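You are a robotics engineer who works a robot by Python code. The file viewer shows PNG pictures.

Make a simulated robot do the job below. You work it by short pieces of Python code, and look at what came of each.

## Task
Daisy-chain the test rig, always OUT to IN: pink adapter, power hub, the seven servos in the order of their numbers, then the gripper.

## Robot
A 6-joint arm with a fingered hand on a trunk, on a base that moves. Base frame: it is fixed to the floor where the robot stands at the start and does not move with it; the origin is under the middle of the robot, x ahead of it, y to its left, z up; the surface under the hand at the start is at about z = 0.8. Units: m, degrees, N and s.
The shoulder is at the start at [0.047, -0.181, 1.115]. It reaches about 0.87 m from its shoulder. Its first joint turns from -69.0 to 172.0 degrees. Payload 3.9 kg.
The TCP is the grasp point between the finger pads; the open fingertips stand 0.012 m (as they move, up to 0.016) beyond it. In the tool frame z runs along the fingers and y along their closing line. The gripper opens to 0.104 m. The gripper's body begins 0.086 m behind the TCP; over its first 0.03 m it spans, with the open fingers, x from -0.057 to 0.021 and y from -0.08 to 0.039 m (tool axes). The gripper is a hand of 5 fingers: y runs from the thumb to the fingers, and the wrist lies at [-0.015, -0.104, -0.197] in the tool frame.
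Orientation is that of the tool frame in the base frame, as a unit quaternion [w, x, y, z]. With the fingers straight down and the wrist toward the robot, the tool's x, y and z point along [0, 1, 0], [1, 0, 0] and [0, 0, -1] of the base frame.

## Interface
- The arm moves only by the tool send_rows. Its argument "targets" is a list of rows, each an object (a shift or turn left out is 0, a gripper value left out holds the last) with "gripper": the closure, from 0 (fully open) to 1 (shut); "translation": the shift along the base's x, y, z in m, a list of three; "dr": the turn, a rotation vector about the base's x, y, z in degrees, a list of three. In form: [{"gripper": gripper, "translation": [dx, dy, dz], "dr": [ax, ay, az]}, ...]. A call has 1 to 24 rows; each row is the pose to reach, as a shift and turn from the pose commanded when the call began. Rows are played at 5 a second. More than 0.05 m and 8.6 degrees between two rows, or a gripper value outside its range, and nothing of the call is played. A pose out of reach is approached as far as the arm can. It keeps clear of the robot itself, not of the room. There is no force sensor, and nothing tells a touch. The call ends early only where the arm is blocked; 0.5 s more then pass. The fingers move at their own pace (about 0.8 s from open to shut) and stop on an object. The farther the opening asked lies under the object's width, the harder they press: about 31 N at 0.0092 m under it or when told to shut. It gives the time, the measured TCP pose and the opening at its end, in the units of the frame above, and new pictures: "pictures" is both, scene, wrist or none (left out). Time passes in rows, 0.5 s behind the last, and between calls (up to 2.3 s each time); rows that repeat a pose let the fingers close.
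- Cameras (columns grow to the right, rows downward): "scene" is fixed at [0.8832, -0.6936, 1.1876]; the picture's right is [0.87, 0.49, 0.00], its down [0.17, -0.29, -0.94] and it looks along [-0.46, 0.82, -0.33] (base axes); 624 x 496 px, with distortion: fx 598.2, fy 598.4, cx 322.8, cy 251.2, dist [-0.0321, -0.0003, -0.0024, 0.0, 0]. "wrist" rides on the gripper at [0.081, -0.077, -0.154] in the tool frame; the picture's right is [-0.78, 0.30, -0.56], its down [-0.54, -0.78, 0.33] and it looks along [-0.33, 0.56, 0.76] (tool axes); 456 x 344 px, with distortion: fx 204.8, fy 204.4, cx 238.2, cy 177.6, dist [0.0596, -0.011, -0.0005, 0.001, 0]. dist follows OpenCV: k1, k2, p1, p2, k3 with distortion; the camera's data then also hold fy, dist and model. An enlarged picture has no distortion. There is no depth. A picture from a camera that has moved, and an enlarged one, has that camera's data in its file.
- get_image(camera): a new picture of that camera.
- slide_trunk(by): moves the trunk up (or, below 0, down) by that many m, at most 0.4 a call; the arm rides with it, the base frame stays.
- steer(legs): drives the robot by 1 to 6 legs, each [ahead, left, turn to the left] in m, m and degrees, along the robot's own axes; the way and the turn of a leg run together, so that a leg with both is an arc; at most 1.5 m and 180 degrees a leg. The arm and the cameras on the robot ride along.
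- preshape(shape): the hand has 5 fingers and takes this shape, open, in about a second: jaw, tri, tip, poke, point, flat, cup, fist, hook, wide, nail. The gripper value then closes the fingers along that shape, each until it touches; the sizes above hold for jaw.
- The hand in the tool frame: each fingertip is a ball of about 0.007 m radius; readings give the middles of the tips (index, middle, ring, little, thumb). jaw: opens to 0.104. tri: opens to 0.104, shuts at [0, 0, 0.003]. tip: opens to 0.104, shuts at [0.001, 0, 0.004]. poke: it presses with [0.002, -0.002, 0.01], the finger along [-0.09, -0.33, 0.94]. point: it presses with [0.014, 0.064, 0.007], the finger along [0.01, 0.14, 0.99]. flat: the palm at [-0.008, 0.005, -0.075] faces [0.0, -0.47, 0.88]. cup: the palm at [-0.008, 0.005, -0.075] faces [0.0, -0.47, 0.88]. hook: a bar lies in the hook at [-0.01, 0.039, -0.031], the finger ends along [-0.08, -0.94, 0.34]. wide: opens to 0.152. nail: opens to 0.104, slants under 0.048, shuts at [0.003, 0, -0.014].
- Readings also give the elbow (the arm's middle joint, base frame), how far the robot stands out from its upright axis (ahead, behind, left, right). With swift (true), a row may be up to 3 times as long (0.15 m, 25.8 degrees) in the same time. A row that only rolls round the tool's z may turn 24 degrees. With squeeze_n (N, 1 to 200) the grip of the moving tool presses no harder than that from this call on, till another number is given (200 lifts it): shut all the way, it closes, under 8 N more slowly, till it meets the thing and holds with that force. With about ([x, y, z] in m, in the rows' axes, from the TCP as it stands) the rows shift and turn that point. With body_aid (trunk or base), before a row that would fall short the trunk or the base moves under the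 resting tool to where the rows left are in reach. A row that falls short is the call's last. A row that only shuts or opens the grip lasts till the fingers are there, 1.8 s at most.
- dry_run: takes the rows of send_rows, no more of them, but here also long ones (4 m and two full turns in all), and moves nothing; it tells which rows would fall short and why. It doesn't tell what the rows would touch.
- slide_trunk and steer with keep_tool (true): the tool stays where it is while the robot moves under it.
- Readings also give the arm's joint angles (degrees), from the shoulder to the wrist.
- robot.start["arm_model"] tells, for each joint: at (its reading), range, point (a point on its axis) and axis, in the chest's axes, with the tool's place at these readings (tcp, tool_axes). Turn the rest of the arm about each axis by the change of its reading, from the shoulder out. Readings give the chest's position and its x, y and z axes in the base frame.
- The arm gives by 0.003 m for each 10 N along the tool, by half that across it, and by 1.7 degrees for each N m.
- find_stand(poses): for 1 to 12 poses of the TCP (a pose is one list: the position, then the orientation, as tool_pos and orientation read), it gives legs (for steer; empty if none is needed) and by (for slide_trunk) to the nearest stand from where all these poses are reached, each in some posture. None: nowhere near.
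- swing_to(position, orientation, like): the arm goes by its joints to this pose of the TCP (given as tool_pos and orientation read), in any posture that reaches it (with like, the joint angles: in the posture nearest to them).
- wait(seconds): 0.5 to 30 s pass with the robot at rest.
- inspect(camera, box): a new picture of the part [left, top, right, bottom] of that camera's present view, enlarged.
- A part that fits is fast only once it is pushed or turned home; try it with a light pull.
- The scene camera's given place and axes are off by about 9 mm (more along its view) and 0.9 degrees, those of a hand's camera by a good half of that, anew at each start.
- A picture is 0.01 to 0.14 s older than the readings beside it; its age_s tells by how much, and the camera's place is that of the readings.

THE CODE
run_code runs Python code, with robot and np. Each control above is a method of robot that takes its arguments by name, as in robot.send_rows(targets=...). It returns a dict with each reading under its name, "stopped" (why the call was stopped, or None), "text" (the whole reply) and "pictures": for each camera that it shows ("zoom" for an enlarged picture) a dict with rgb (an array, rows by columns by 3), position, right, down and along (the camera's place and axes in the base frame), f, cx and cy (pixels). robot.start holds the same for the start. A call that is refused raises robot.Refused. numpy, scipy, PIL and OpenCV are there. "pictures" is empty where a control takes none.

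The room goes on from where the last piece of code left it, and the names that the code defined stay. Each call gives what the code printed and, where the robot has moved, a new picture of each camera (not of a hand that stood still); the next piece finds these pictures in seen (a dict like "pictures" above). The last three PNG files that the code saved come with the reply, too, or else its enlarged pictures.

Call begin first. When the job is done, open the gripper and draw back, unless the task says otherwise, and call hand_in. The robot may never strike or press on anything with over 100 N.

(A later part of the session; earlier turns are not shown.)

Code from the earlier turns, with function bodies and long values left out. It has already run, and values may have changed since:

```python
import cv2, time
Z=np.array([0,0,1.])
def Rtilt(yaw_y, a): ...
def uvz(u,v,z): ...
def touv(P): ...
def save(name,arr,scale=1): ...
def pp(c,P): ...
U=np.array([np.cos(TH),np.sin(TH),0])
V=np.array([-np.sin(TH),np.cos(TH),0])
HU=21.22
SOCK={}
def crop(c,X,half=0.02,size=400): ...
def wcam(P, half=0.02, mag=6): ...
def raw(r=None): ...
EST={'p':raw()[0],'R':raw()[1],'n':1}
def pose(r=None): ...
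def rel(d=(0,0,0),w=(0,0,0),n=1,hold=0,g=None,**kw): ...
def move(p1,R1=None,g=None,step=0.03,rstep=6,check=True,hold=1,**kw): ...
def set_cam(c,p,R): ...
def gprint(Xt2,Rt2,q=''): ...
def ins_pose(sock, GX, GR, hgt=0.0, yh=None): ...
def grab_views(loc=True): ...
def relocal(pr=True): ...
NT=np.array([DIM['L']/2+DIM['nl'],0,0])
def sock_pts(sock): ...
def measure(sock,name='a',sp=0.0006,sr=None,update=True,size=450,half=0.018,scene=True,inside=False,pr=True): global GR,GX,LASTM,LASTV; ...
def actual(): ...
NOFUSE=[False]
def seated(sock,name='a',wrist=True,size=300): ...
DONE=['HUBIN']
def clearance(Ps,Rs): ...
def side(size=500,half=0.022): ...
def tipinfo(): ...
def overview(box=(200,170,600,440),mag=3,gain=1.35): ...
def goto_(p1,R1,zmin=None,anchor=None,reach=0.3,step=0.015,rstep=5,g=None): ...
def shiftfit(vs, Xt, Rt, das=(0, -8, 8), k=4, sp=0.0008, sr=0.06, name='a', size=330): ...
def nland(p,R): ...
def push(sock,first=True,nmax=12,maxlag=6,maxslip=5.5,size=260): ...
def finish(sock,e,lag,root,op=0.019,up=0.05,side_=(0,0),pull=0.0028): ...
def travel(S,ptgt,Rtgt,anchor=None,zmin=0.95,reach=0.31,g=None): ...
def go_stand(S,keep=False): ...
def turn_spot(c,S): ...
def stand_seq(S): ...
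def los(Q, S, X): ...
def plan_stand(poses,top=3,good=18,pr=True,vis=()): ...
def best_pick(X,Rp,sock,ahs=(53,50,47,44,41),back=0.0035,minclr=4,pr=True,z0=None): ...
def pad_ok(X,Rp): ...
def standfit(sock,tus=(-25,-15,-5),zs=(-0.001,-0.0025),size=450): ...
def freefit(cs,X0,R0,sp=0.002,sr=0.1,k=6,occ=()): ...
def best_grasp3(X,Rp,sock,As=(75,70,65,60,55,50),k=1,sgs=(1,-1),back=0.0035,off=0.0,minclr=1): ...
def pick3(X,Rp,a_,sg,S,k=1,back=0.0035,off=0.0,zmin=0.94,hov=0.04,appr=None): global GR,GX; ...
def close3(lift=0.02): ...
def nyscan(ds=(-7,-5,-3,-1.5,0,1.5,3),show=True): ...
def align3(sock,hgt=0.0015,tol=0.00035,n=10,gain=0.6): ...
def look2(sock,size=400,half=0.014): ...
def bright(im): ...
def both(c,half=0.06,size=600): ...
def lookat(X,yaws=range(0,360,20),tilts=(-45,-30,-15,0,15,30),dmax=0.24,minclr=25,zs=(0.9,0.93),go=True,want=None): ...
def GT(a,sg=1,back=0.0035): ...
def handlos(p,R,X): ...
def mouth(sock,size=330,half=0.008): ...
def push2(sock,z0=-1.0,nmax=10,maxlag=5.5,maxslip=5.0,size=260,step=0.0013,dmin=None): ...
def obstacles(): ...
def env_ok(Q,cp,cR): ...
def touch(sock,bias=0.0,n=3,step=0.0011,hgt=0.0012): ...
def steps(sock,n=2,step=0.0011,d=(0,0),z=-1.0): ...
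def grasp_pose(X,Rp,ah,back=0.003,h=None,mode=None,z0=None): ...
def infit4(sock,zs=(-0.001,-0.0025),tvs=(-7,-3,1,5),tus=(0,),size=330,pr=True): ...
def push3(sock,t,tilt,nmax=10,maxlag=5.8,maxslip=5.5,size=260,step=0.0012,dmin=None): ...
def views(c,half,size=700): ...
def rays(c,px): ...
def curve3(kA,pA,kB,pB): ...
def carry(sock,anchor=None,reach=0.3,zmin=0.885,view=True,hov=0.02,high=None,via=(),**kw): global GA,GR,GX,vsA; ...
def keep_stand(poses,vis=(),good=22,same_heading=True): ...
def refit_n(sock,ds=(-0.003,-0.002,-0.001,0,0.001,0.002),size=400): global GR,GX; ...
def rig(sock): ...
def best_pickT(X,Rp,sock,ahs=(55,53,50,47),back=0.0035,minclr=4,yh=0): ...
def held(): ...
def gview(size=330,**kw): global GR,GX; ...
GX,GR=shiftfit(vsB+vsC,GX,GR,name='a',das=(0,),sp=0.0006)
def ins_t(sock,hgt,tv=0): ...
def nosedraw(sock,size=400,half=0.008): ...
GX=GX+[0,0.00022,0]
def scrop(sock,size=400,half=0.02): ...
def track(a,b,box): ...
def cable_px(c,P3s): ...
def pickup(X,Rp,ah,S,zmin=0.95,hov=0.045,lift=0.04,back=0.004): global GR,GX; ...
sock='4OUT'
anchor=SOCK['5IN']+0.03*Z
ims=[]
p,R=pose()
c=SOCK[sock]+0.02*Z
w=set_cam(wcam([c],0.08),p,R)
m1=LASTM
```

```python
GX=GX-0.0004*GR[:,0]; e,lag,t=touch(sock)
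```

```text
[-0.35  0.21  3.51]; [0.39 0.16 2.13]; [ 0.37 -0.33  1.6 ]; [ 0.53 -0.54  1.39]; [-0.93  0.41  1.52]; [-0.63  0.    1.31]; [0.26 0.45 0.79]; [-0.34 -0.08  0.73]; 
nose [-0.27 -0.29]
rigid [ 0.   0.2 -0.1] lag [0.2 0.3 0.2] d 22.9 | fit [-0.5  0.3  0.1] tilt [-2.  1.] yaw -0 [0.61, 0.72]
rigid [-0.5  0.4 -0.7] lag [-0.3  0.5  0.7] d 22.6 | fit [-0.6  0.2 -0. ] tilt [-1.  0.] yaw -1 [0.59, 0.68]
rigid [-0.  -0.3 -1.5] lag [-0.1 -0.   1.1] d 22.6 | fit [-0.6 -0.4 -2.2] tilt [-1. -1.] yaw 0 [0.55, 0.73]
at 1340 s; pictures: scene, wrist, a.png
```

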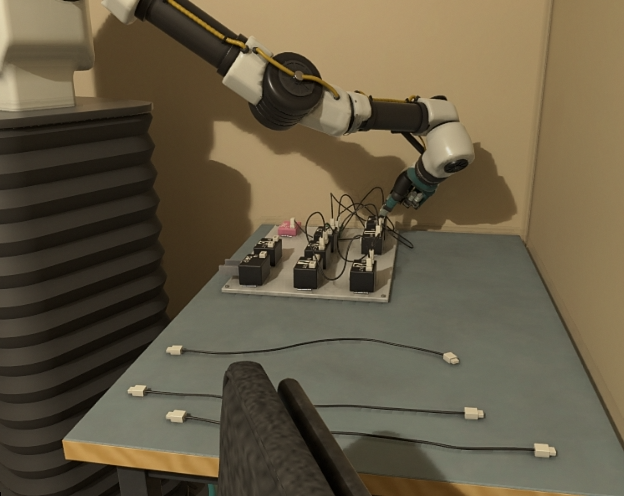

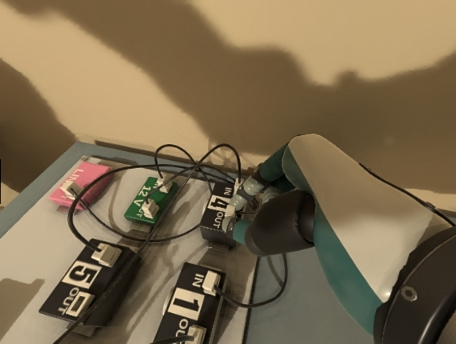

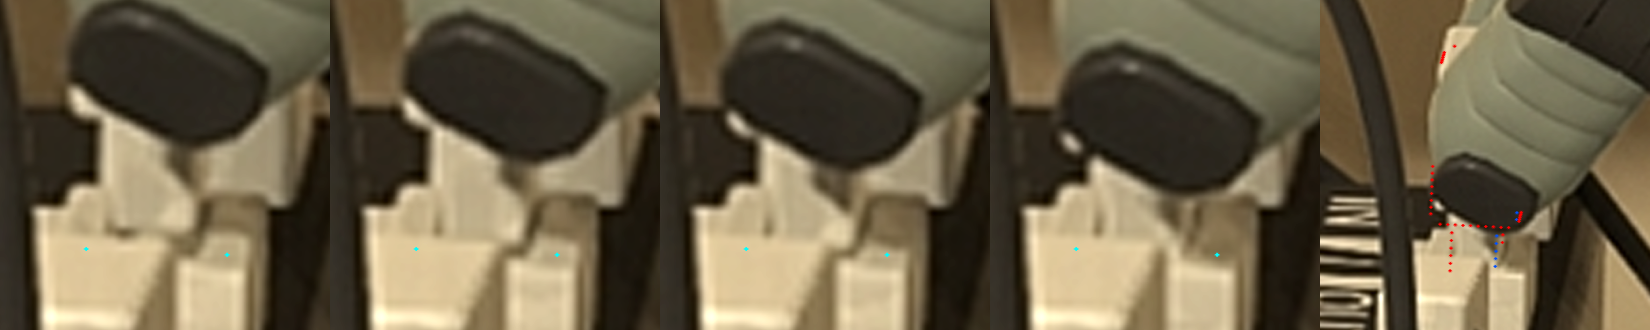

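```python
def push4(sock,e,e0=None,nmax=10,maxlag=6.0,size=260,step=0.0012,off=1.3):
    NOFUSE[0]=True; ims=[]; home=0; T=abs(GR[1,2])>abs(GR[1,1]); dmin=15 if T else 18.5; e0=e[:2].copy() if e0 is None else np.array(e0); tilt=np.zeros(2); click=False
    for k in range(nmax):
        c=np.clip(-0.6*(e[:2]-e0)+0.05*np.clip(tilt,-4,4),-0.6,0.6); ep=e.copy(); rel(-step*Z+uvz(*c,0)/1000,n=2,hold=1)
        zr=touv(actual()[0]+actual()[1]@(GX+GR@NT)-SOCK[sock])[2]*1000
        im,e,lag,t,tilt,dd=infit4(sock,zs=sorted({max(min(zr+x,-0.5),-6)/1000 for x in (off,off+1.5)}),tvs=(-3,0,3),size=size); ims.append(im)
        if ep[2]-e[2]>1.55 and e[2]<-5.5: click=True
        elif click and lag[2]>3.6: home=2; break
        if lag[2]>maxlag or dd<dmin or e[2]<-11: break
    idx=sorted(set(np.linspace(0,len(ims)-1,min(5,len(ims))).round().astype(int))); save('a',np.hstack([ims[i] for i in idx])); print('click',click,'home',home); return e,lag,home
e,lag,home=push4(sock,e,(0,-0.1))
```

```text
rigid [-0.2 -0.5 -2.1] lag [-0.3 -0.3  1.6] d 22.6 | fit [-0.1 -0.  -1.1] tilt [1. 4.] yaw 1 [0.44, 0.69] 
rigid [ 0.4 -0.5 -2.4] lag [ 0.2 -0.7  2.6] d 21.6 | fit [-0.1 -0.  -1.4] tilt [-1.  4.] yaw 1 [0.49, 0.72] 
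rigid [ 0.4 -0.  -2.8] lag [ 0.5 -0.7  3.4] d 22.6 | fit [-0.2 -0.3 -0.9] tilt [-2.  3.] yaw -0 [0.56, 0.69] 
rigid [ 0.7  0.1 -3.3] lag [ 1.1 -0.7  4.1] d 22.0 | fit [-0.3 -0.5 -0.8] tilt [-2.  2.] yaw -1 [0.51, 0.69] 
rigid [ 0.6 -0.  -3.9] lag [ 1.5 -0.8  4.7] d 22.0 | fit [-0.5 -0.2 -1.3] tilt [-3.  3.] yaw -0 [0.51, 0.71] 
rigid [ 0.5 -0.1 -4.2] lag [ 1.9 -1.   5.6] d 21.5 | fit [-0.6 -0.1 -1.6] tilt [-3.  4.] yaw -0 [0.51, 0.72] 
rigid [ 0.6 -0.3 -4.9] lag [ 2.5 -1.4  6.1] d 20.9 | fit [-0.7  0.2 -2. ] tilt [-4.  5.] yaw -1 [0.52, 0.7] 
click False home 0
at 1344 s; pictures: scene, wrist, a.png
```

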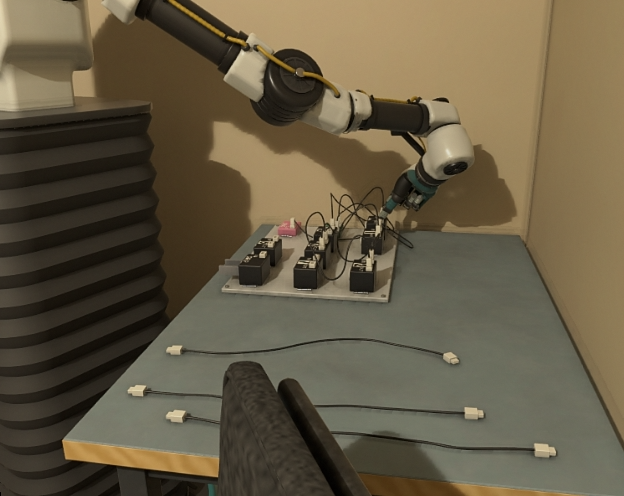

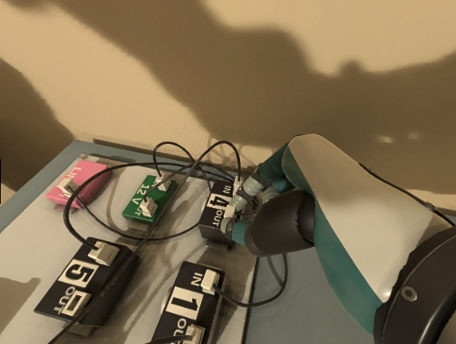

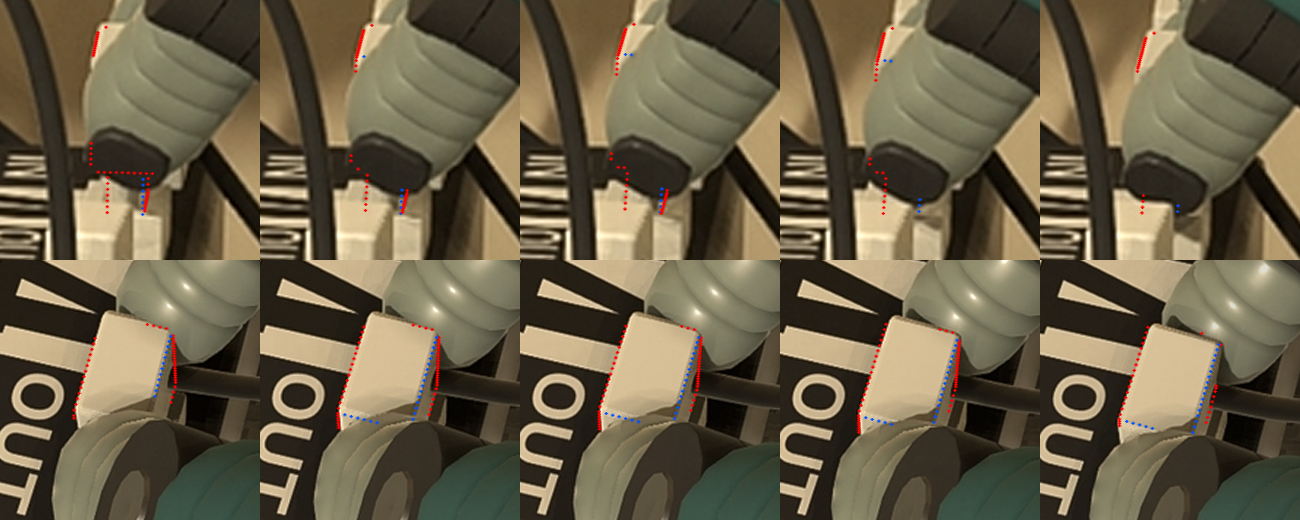

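```python
ims=[]
rel(uvz(-0.0001,0.0006,0.0012),n=2,hold=1); o=infit4(sock,zs=(-0.0012,-0.0027,-0.004),tvs=(-3,1,5),pr=2); ims.append(o[0])
rel(uvz(-0.0005,0.0004,0.0),n=2,hold=1); o=infit4(sock,zs=(-0.0012,-0.0027,-0.004),tvs=(-3,1,5),pr=2); ims.append(o[0]); save('a',np.hstack(ims+[np.vstack([mouth(sock),side(330)])]))
```

```text
rigid [ 0.3 -0.1 -4.7] lag [ 2.2 -1.7  5. ] d 21.9 | fit [-1.   0.2 -1.4] tilt [-4.  6.] yaw -1 [0.62, 0.69] [(21, 6, np.float64(-1.4)), (19, 6, np.float64(-2.3)), (18, 5, np.float64(-4.0))]
rigid [ 0.   0.  -4.9] lag [ 2.4 -2.   4.9] d 21.9 | fit [-0.8  0.1 -1.4] tilt [-3.  6.] yaw -0 [0.59, 0.67] [(21, 6, np.float64(-1.4)), (19, 5, np.float64(-2.8)), (17, 2, np.float64(-4.5))]
at 1346 s; pictures: scene, wrist, a.png
```

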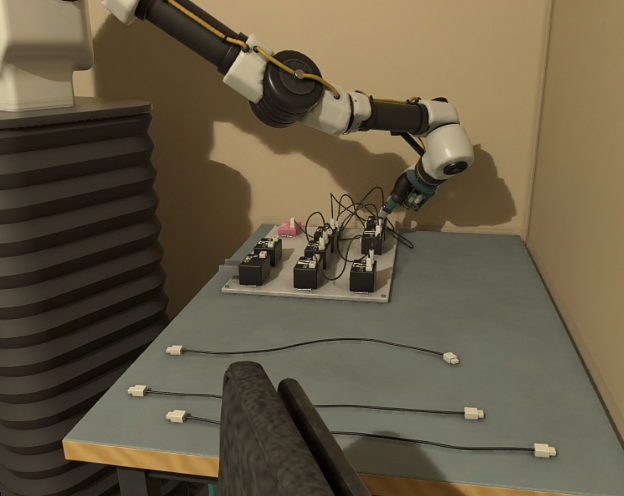

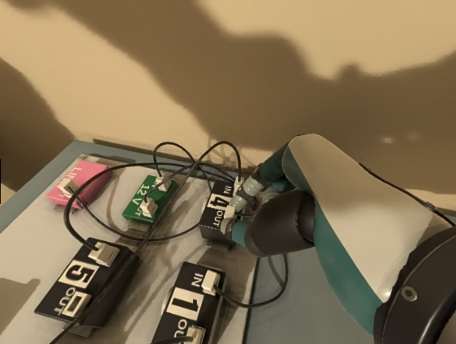

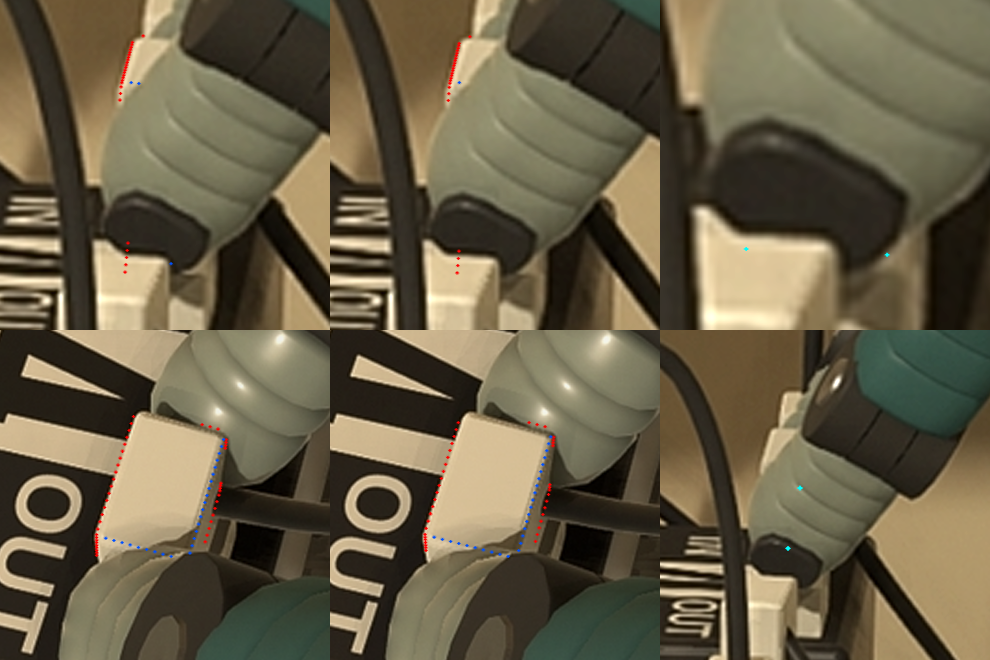

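```python
ims=[]
for d in ((0.0003,0.0003,0.0016),(0,0.0007,0.0003),(0,0.0,0.0)):
    if any(d): rel(uvz(*d),n=2,hold=1)
    else: rel(uvz(*(np.clip(0.16*o[4],-0.7,0.7)/1000),0),n=2,hold=1)
    o=infit4(sock,zs=(-0.0012,-0.0027),tvs=(-3,1,5),pr=2); ims.append(o[0])
save('a',np.hstack(ims+[np.vstack([mouth(sock),side(330)])]))
```

```text
rigid [-0.4  0.3 -4.4] lag [ 1.7 -2.   3.8] d 21.9 | fit [-0.5 -0.1 -2.8] tilt [-0.  5.] yaw -1 [0.51, 0.7] [(19, 5, np.float64(-2.8)), (14, 6, np.float64(-1.4)), (10, 3, np.float64(-2.3))]
rigid [-0.3  0.9 -4.2] lag [ 1.8 -2.1  3.6] d 21.9 | fit [-0.4 -0.3 -1.5] tilt [-0.  5.] yaw -0 [0.63, 0.69] [(22, 5, np.float64(-1.5)), (20, 5, np.float64(-2.2)), (17, 2, np.float64(-2.7))]
rigid [-0.3  1.2 -4.2] lag [ 1.9 -2.5  3.7] d 20.9 | fit [-0.3 -0.2 -1.3] tilt [-0.  5.] yaw -0 [0.64, 0.69] [(20, 5, np.float64(-1.3)), (17, 5, np.float64(-2.7)), (16, 2, np.float64(-2.7))]
at 1348 s; pictures: scene, wrist, a.png
```

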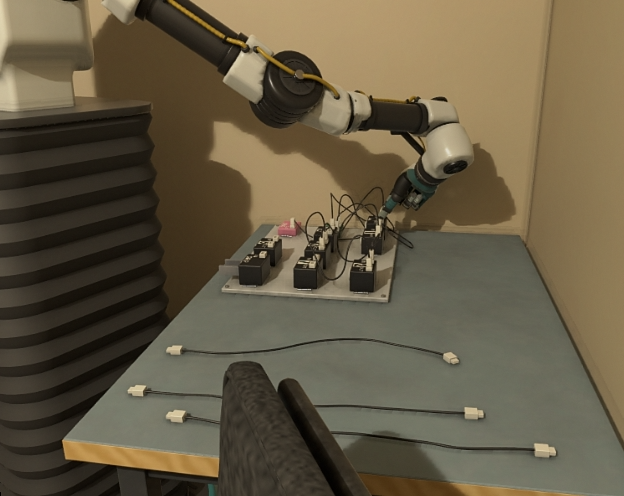

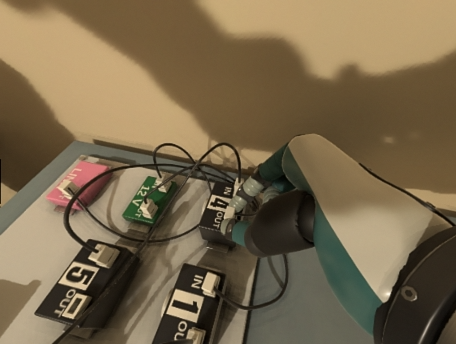

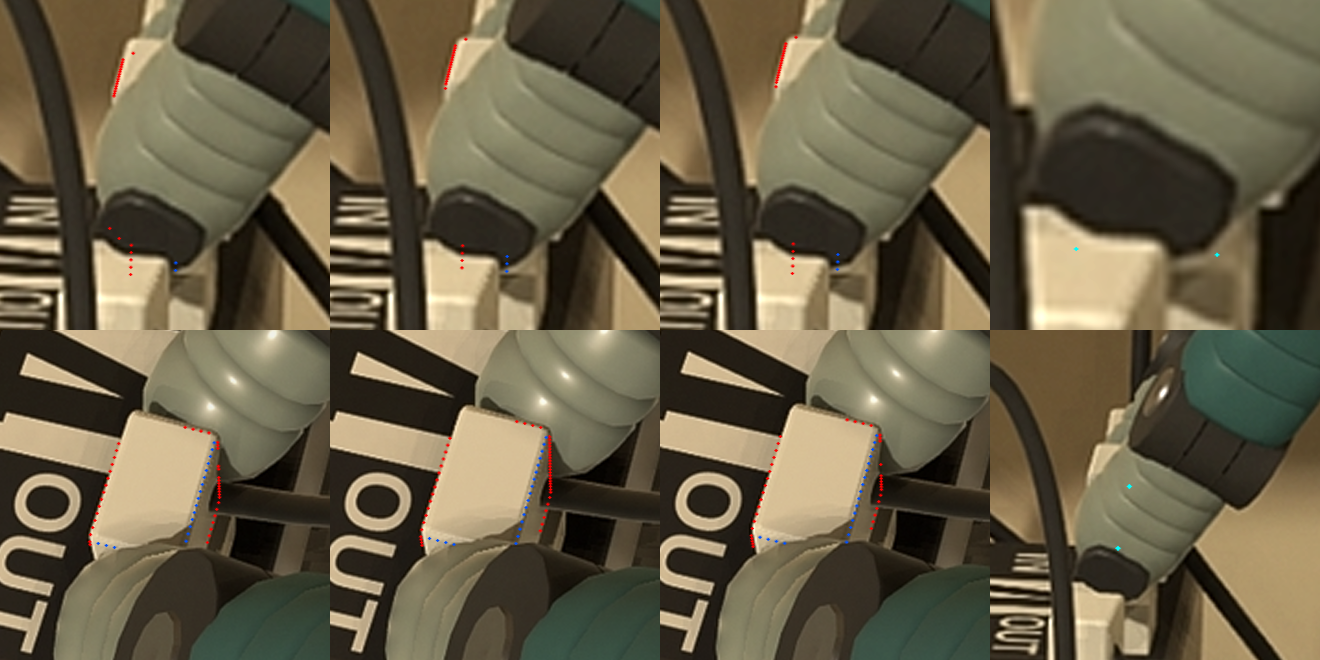

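```python
e,lag=o[1],o[2]; rel(uvz(*(lag*[0.75,0.75,0.85]))/1000,n=3,hold=1); ims=[]
for k in range(4):
    if k: rel(0.0011*Z,n=2,hold=1)
    o=infit4(sock,zs=(0.0008,-0.0005,-0.0018) if k else (-0.0005,-0.0018),tvs=(-3,1,5),pr=2); ims.append(np.vstack([mouth(sock),o[0][330:]]))
save('a',np.hstack(ims))
```

```text
rigid [-0.8  0.4 -3.7] lag [-0.  -1.5  1.1] d 22.4 | fit [ 0.1  0.1 -0.7] tilt [3. 7.] yaw -1 [0.67, 0.66] [(24, 7, np.float64(-0.7)), (22, 6, np.float64(-1.6)), (20, 3, np.float64(-1.9))]
rigid [-0.2  0.7 -3.5] lag [ 0.6 -1.2  0.2] d 22.4 | fit [ 0.2 -0.   0.4] tilt [1. 7.] yaw -0 [0.65, 0.62] [(23, 7, np.float64(0.4)), (23, 5, np.float64(-0.9)), (21, 3, np.float64(-1.0))]
rigid [-1.   0.7 -2.7] lag [-0.2 -1.2 -0.2] d 21.9 | fit [ 0.3 -0.1  0.6] tilt [3. 6.] yaw -0 [0.64, 0.61] [(22, 6, np.float64(0.6)), (21, 5, np.float64(-0.6)), (20, 1, np.float64(0.6))]
rigid [-0.8  1.1 -1.7] lag [ 0.  -0.8 -0.3] d 23.9 | fit [-0.  -0.1  0.5] tilt [2. 1.] yaw 0 [0.59, 0.67] [(25, 1, np.float64(0.5)), (25, 1, np.float64(0.1)), (24, -3, np.float64(0.2))]
at 1351 s; pictures: scene, wrist, a.png
```

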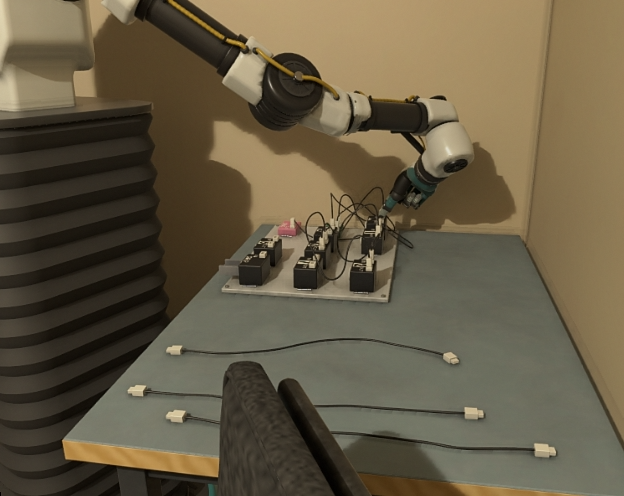

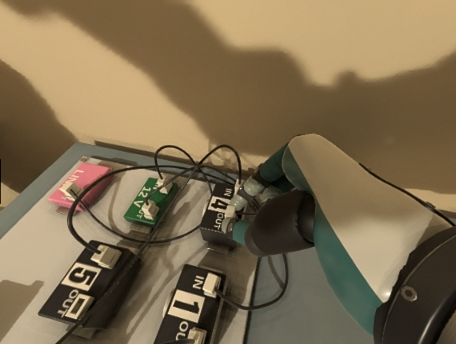

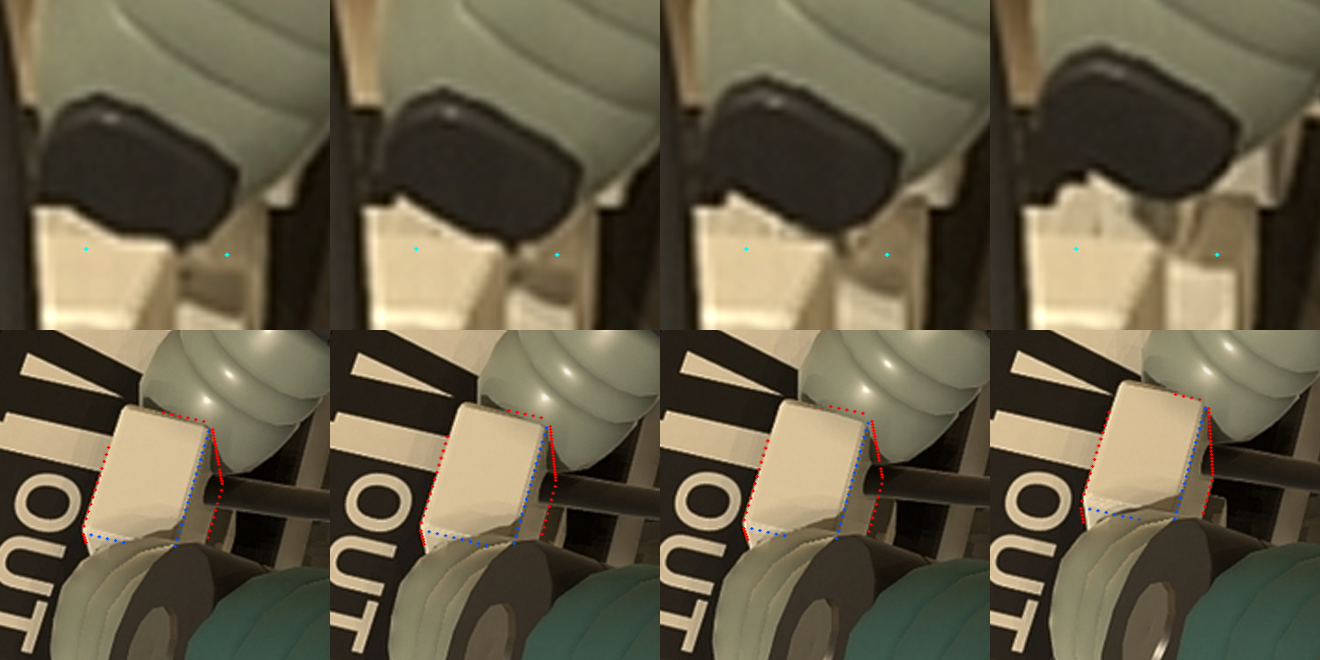

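```python
rel(0.004*Z,n=2,hold=1); NOFUSE[0]=False; relocal(); p,R=pose(); goto_(p+uvz(0.004,0,0.028),R); GX=GX-0.0017*GR[:,0]
vs1=grab_views(); R2=Rtilt(HU+30,-15); P2=pose()[0]+uvz(0.012,-0.005,0.012); print(clearance([P2],[R2]),nland(P2,R2)); goto_(P2,R2,zmin=0.9,anchor=anchor); vs2=grab_views(); print(tipinfo())
GX,GR=shiftfit(vs1+vs2,GX,GR,name='a',das=(0,-5,5),sp=0.0008,size=380)
```

```text
reloc [-0.2 -0.1  0.2] 10 0.11
reloc [-0.8  0.2  0.5] 9 0.07
(40.5, '4INroot', 0) 10
reloc [ 1.5 -0.7 -0.8] 8 0.14
idx [1.0, 11.7, 3.9] th [-0.5, -12.2, 3.9] d 23.9 w 5.5
in hand [ 1.1 -1.3  8.1] W a 53.3 n.y -0.4 roll 2.7 pinch in plug [-3.5  1.2  3.1] [(0.68, 32), (0.63, 47), (0.62, 87), (0.65, 47)]
in hand [ 1.  -1.3  8.1] W a 52.7 n.y -0.6 roll 3.3 pinch in plug [-3.5  1.1  3.1] [(0.7, 32), (0.63, 46), (0.62, 89), (0.65, 46)]
at 1357 s; pictures: scene, wrist, a.png
```

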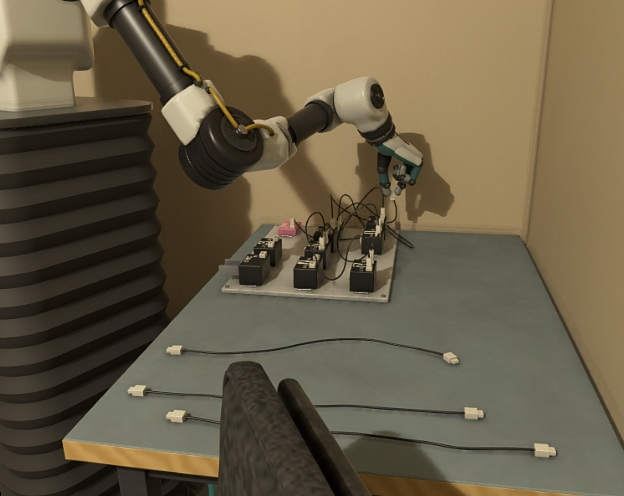

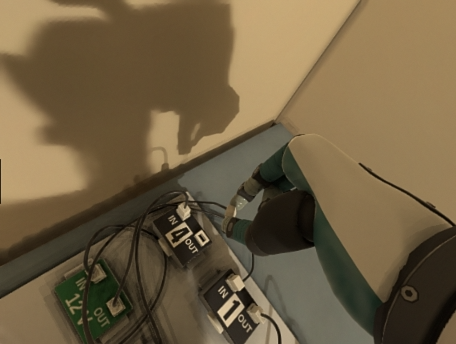

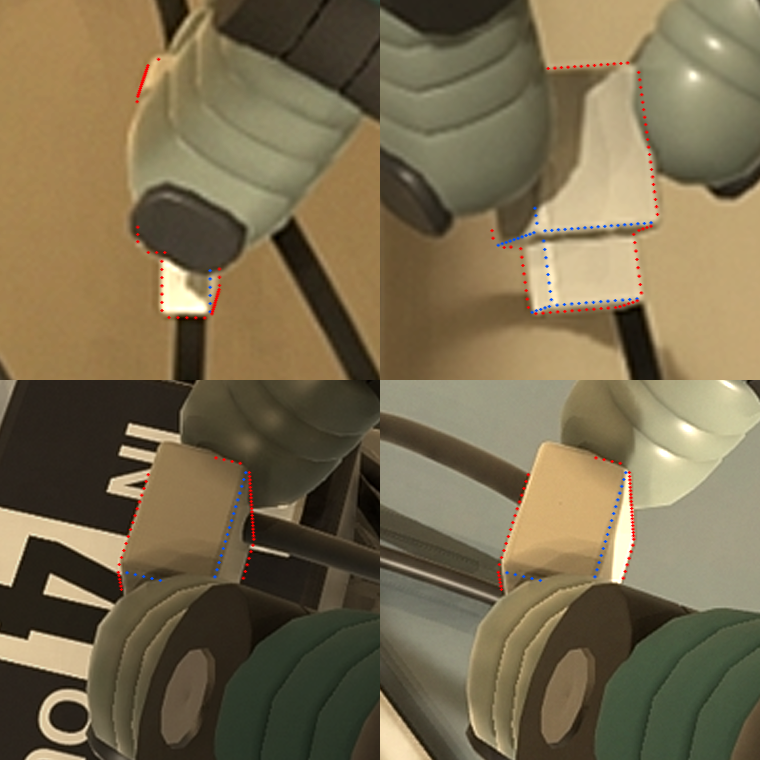

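```python
def holeview(sock,size=450,half=0.011):
    p,R=actual(); w=set_cam(wcam([SOCK[sock]],0.015),p,R); k=crop(w,SOCK[sock],half,size); im=bright(k['rgb']).copy()
    for x,y in pp(k,sock_pts(sock)): cv2.circle(im,(int(x*16),int(y*16)),30,(0,255,255),-1,cv2.LINE_AA,4)
    for x,y in pp(k,np.array([SOCK[sock]+a*0.0048*U+b*0.0072*V for a in(-1,1) for b in(-1,1)])): cv2.circle(im,(int(x*16),int(y*16)),30,(255,0,0),-1,cv2.LINE_AA,4)
    return im
save('a',np.hstack([holeview('4OUT'),holeview('5OUT') if False else mouth('4OUT',450,0.011)])); print(touv(SOCK['4OUT']),touv(SOCK['4IN']),touv(SOCK['1IN']))
```

```text
[0.4947 0.2234 0.8516] [0.4947 0.2594 0.8516] [0.4947 0.1654 0.8516]
at 1357 s; pictures: a.png
```

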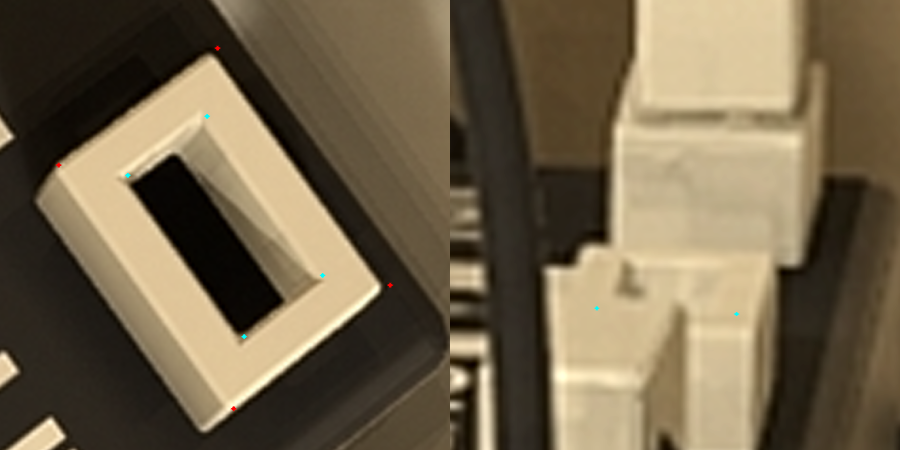

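```python
goto_(*ins_pose(sock,GX,GR,0.03),zmin=0.89,anchor=anchor); relocal(); move(*ins_pose(sock,GX,GR,0.008),step=0.006); relocal(); move(*ins_pose(sock,GX,GR,0.003),step=0.004); relocal(); n0=nosedraw(sock,330)
def touch(sock,bias=0.0,n=3,step=0.001,hgt=0.0012):
    NOFUSE[0]=False; S0=SOCK[sock].copy(); SOCK[sock]=S0+bias*V
    try: e=align3(sock,hgt)
    finally: SOCK[sock]=S0
    ims=[mouth(sock)]; NOFUSE[0]=True; e=e*1000; e[1]+=bias*1000
    for k in range(n+2):
        rel(-step*Z-uvz(np.clip(0.5*e[0],-.4,.4),np.clip(0.4*(e[1]-bias*1000),-.3,.3),0)/1000,n=2,hold=1); im,e,lag,t,tilt,dd=infit4(sock,zs=(0.0005,-0.001),tvs=(-3,0,3),size=330); ims.append(mouth(sock))
        if e[2]<-1.3 or lag[2]>1.8: break
    save('a',np.hstack(ims[-4:]+[im[330:]])); return e,lag,t
save('b',n0); e,lag,t=touch(sock,-0.0003)
```

```text
reloc [-0.7  0.5  0.6] 7 0.1
reloc [ 0.2  0.5 -0.8] 9 0.18
reloc [-0.5 -0.4  0.6] 9 0.18
tip [-0.86 -0.88  4.14] lag [ 0.  0. -0.]
[-0.86 -0.58  4.14]; [ 0.24 -0.19  2.29]; [ 0.13 -0.69  1.73]; [0.42 0.56 2.18]; [ 0.28 -0.08  0.48]; 
rigid [-0.9  0.2  0.3] lag [-1.1  0.5  0.8] d 23.9 | fit [-0.4  0.3  0.1] tilt [1. 1.] yaw -1 [0.61, 0.62] 
rigid [-0.  -0.5 -0.5] lag [-0.5  0.   1. ] d 21.9 | fit [-0.7  0.  -1.3] tilt [-2. -0.] yaw -1 [0.52, 0.71] 
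rigid [ 0.4 -0.2 -1.6] lag [-0.2  0.3  0.9] d 21.4 | fit [-0.2 -0.2 -0.3] tilt [-2.  1.] yaw 1 [0.44, 0.68]
at 1369 s; pictures: scene, wrist, b.png, a.png
```

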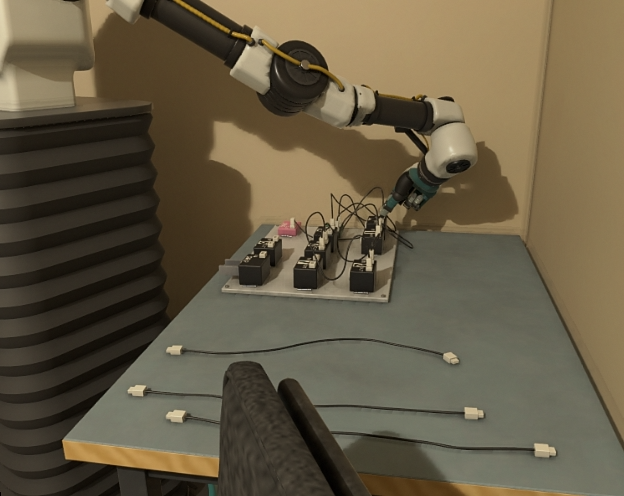

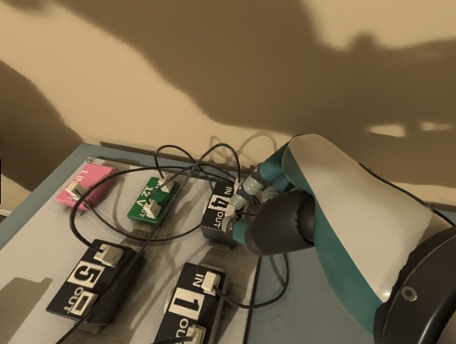

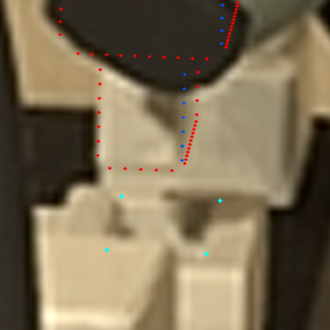

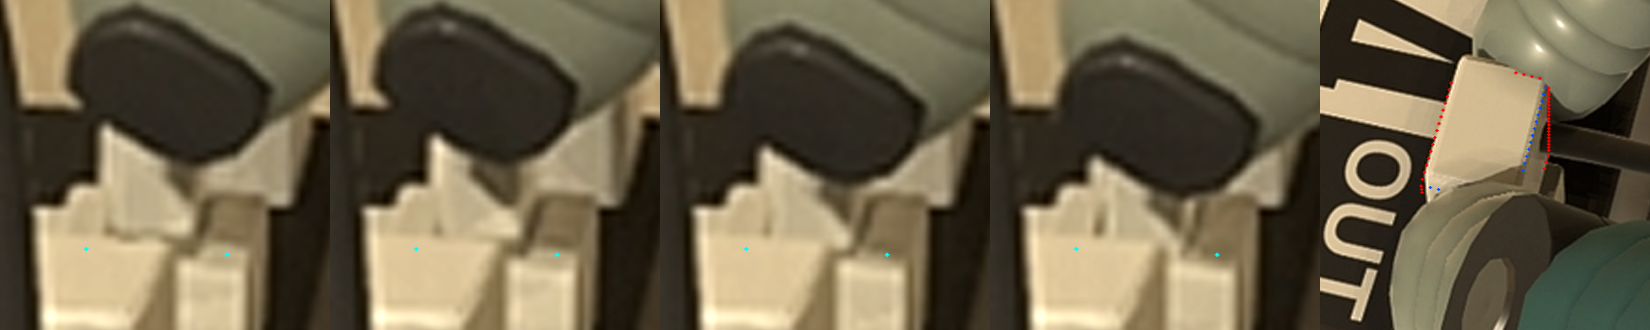

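```python
def steps(sock,n=2,step=0.001,d=(0,0),zs=(-0.0005,-0.002)):
    ims=[]
    for k in range(n):
        rel(-step*Z+uvz(*d,0)/1000*(k==0),n=2,hold=1); im,e,lag,t,tilt,dd=infit4(sock,zs=zs,tvs=(-4,0,4),size=330,pr=2); ims+=[im]
    save('a',np.hstack(ims+[np.vstack([mouth(sock),side(330)])])); return e,lag,t,tilt
e,lag,t,tilt=steps(sock,2,d=(-0.2,0))
```

```text
rigid [ 0.6  0.3 -2.4] lag [0.3 0.7 1.1] d 21.5 | fit [-0.2 -0.1 -1. ] tilt [-4. -0.] yaw 0 [0.44, 0.7] [(20, 0, np.float64(-1.0)), (19, 0, np.float64(-2.6)), (19, -4, np.float64(-0.4))]
rigid [ 1.1 -0.  -2.7] lag [0.7 0.4 1.8] d 21.5 | fit [-0.2 -0.1 -1.2] tilt [-6. -0.] yaw 1 [0.48, 0.72] [(22, 0, np.float64(-1.2)), (20, 4, np.float64(-2.7)), (20, -1, np.float64(-2.2))]
at 1370 s; pictures: scene, wrist, a.png
```

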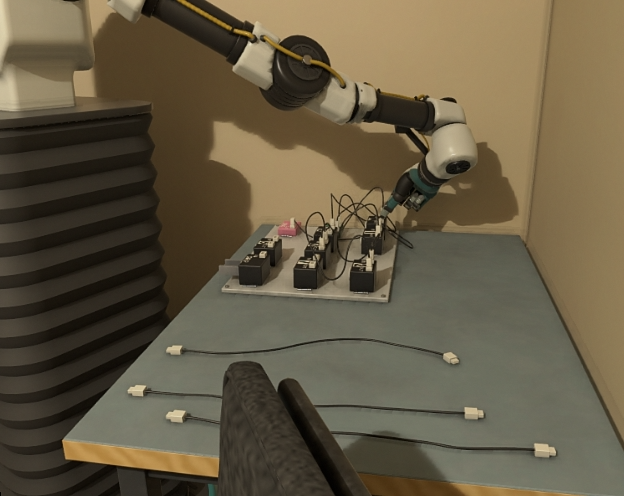

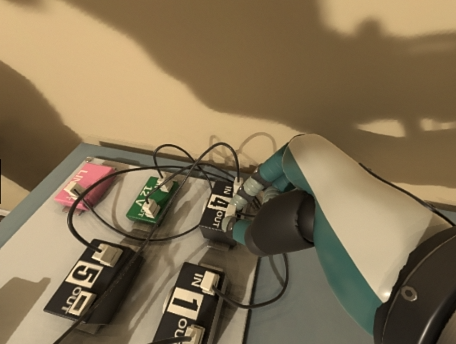

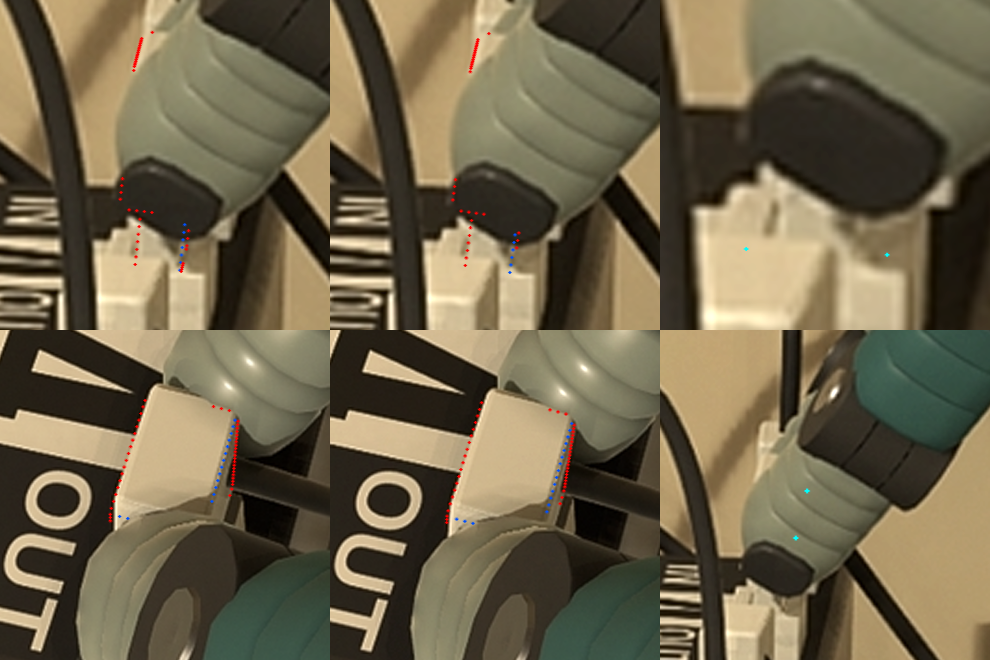

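```python
def push5(sock,e,tilt,nmax=10,maxlag=5.6,size=260,step=0.0012,off=1.3,ff=(-0.15,0)):
    NOFUSE[0]=True; ims=[]; home=0; T=abs(GR[1,2])>abs(GR[1,1]); dmin=15 if T else 18.5; click=False; e0=e.copy()
    for k in range(nmax):
        c=np.clip(0.13*np.array(tilt)+ff,-0.7,0.7)
        if abs(e[1]+c[1])>1.5 and c[1]*e[1]>0: c[1]=0
        ep=e.copy(); rel(-step*Z+uvz(*c,0)/1000,n=2,hold=1); p,R=actual(); zr=touv(p+R@(GX+GR@NT)-SOCK[sock])[2]*1000
        im,e,lag,t,tilt,dd=infit4(sock,zs=sorted({max(min(zr+x,-0.5),-6)/1000 for x in (off,off+1.3)}),tvs=(-3,0,3),size=size); ims.append(im)
        if ep[2]-e[2]>1.5 and e[2]<-5.5: click=True
        elif click and lag[2]>3.6: home=2; break
        if lag[2]>maxlag or dd<dmin or e[2]<-11: break
    idx=sorted(set(np.linspace(0,len(ims)-1,min(5,len(ims))).round().astype(int))); save('a',np.hstack([ims[i] for i in idx])); print('click',click,'home',home); return e,lag,home,tilt
rel(uvz(-0.0008,0,0),n=2,hold=1); im,e,lag,t,tilt,dd=infit4(sock,zs=(-0.001,-0.002),tvs=(-3,0,3))
e,lag,home,tilt=push5(sock,e,tilt)
```

```text
rigid [-0.1 -0.3 -2.8] lag [0.4 0.2 1.7] d 21.5 | fit [-0.2 -0.2 -1.6] tilt [-2. -2.] yaw 1 [0.43, 0.63] 
rigid [-0.4 -0.4 -3.3] lag [0.5 0.3 2.5] d 21.5 | fit [-0.3 -0.3 -1. ] tilt [-2.  0.] yaw -0 [0.45, 0.64] 
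rigid [-1.  -0.2 -4. ] lag [0.1 0.4 2.9] d 21.5 | fit [ 0.1  0.  -1.5] tilt [2. 0.] yaw -1 [0.54, 0.61] 
rigid [-1.  -0.2 -4.8] lag [0.1 0.4 3.3] d 21.5 | fit [-0.1 -0.3 -2.6] tilt [ 2. -3.] yaw -1 [0.56, 0.61] 
rigid [-0.1  0.6 -5.9] lag [0.9 1.6 3.4] d 22.4 | fit [-0.  -0.2 -3.3] tilt [-1. -4.] yaw 0 [0.39, 0.66] 
rigid [-1.  -0.2 -7.2] lag [0.3 1.3 3.3] d 22.4 | fit [ 0.1 -0.4 -4.8] tilt [ 2. -4.] yaw -0 [0.51, 0.61] 
rigid [-0.7 -0.3 -8.2] lag [0.4 1.7 3.6] d 22.4 | fit [-0.2 -0.3 -5.6] tilt [ 0. -1.] yaw 0 [0.56, 0.65] 
rigid [-1.3 -0.8 -8.3] lag [-0.   1.4  4.6] d 21.9 | fit [-0.1 -0.3 -6. ] tilt [ 1. -1.] yaw 0 [0.49, 0.63] 
rigid [-1.7 -0.7 -9.2] lag [-0.5  1.6  4.9] d 21.9 | fit [ 0.2 -0.3 -5.9] tilt [ 3. -0.] yaw -0 [0.46, 0.63] 
rigid [-1.1 -0.7 -9.6] lag [-0.1  1.6  5.7] d 22.7 | fit [ 0.1 -0.2 -6.3] tilt [1. 0.] yaw 1 [0.51, 0.65] 
click False home 0
at 1378 s; pictures: scene, wrist, a.png
```

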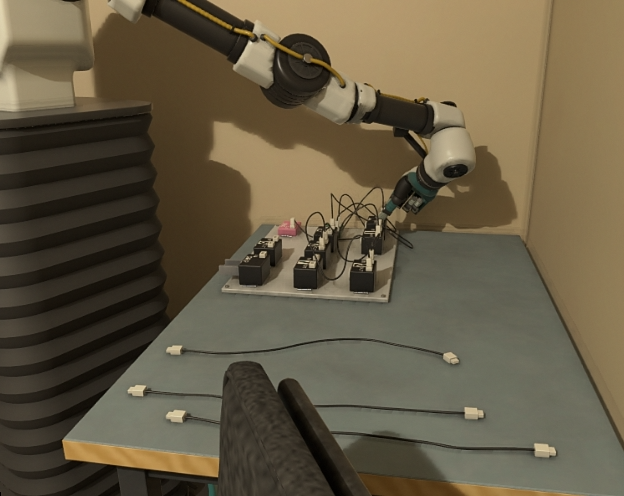

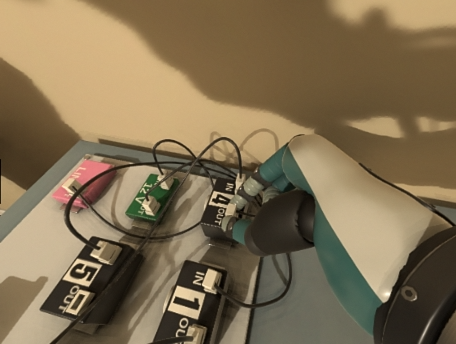

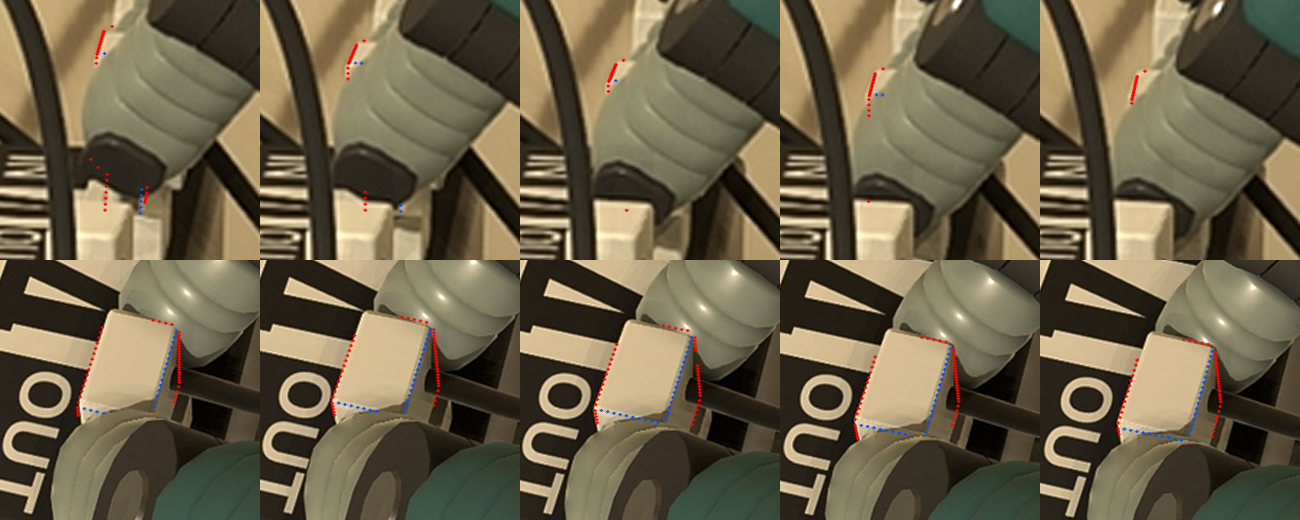

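```python
finish(sock,e,lag,False,op=0.018,up=0.06,side_=(0.02,-0.005)); print(DONE); save('a',overview((130,170,560,470),2.6))
```

```text
rigid [-3.5 -0.9 -6.1] lag [-2.4  0.2 -0.2] d 23.0 | fit [ 0.1 -0.5 -5.2] tilt [6. 1.] yaw 1 [0.54, 0.62]
4OUT tip [-0.09 -0.12 -5.35] tilt [ 4.2 -0.8] [(0.58, 83), (0.64, 83)]
['HUBIN', 'LINKOUT', 'HUBOUT', '1IN', '1OUT', '2IN', '3IN', '2OUT', '3OUT', '4IN', '5IN', '4OUT']
at 1385 s; pictures: scene, wrist, b.png, a.png
```

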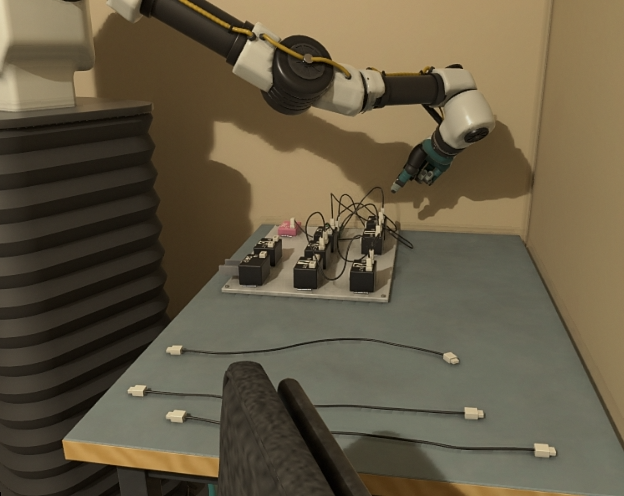

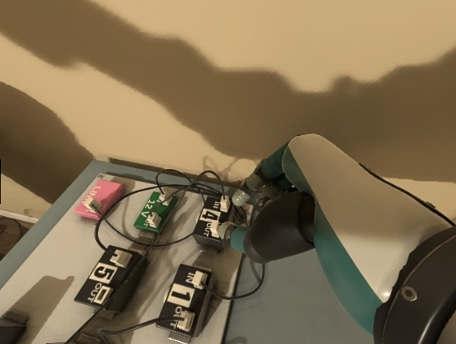

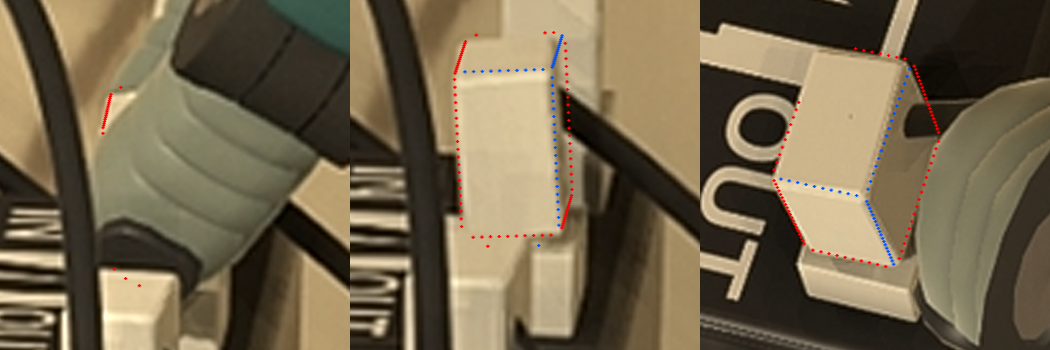

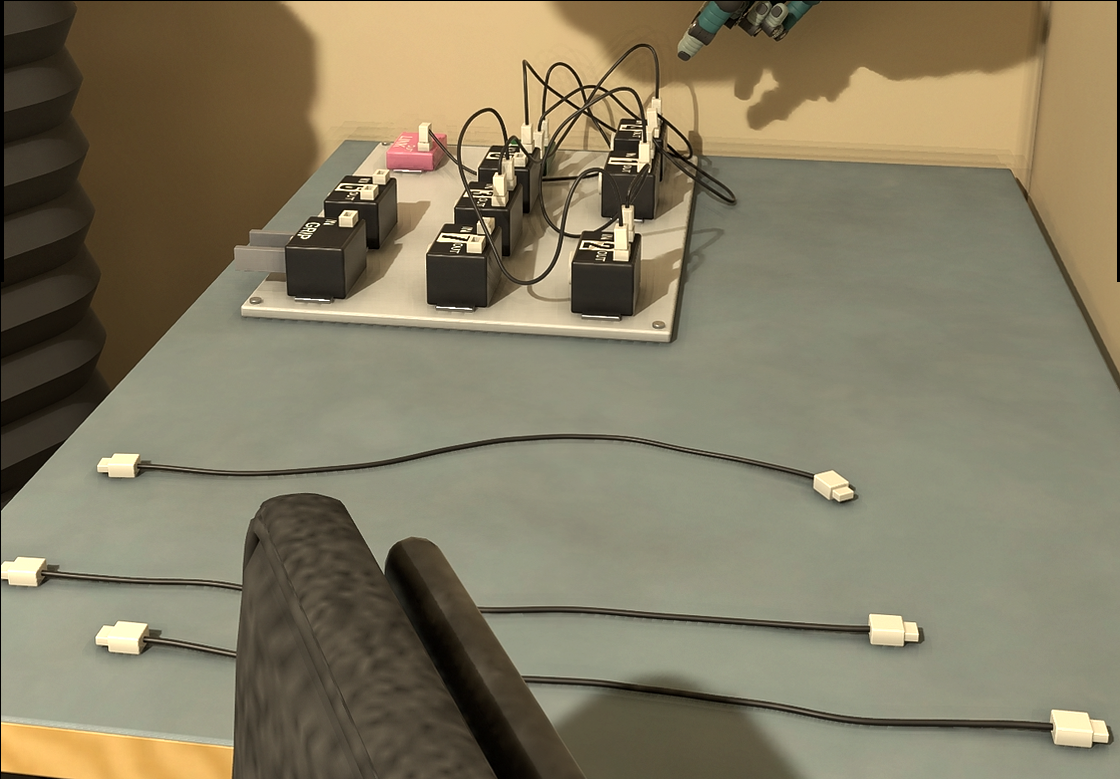

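```python
def press(sock,yh=90,tilt=-25,depth=0.005,dv=0,du=0,up=0.04):
    R=Rtilt(HU+yh,tilt); c=SOCK[sock]+Z*(0.0143+0.007)+dv*V+du*U; P=c-R@np.array([0.001,-0.0012,0.0038]); print('clr',clearance([P+0.012*Z],[R]))
    goto_(P+up*Z,R,zmin=min(pose()[0][2],P[2]+up),g=1.0); rel(g=1.0,squeeze_n=7,hold=2); relocal(); move(P+0.004*Z,R,step=0.01,minc=-20); relocal(); move(P+0.001*Z,R,step=0.004,minc=-20); NOFUSE[0]=True; ims=[side(330)]
    for k in range(int(round((depth+0.001)/0.002))):
        rel(-0.002*Z,n=2,hold=1); p,_=actual(); print('z',round((p-P)[2]*1000,1),'lag',(touv(p-pose()[0])*1000).round(1))
    ims.append(side(330)); rel(0.012*Z,n=3,hold=1); NOFUSE[0]=False; EST.update(p=raw()[0],R=raw()[1],n=1); p,R=pose(); move(p+uvz(0.015,0,0.03),R,minc=-20); e,im=seated(sock,None,size=330); save('a',np.hstack(ims+[im])); return e
press('4OUT')
```

```text
clr (3.9, '4INroot', 0)
reloc [ 0.5  0.3 -0.5] 11 0.07
reloc [-0.4  0.7  0.1] 11 0.09
z 0.2 lag [-0.2  0.1  1.3]
z -1.0 lag [-0.1 -0.2  2.2]
z -1.3 lag [ 0.2 -0.6  3.8]
4OUT tip [-0.14 -0.   -5.65] tilt [ 2. -1.] [(0.66, 82), (0.71, 81)]
at 1393 s; pictures: scene, wrist, a.png
```

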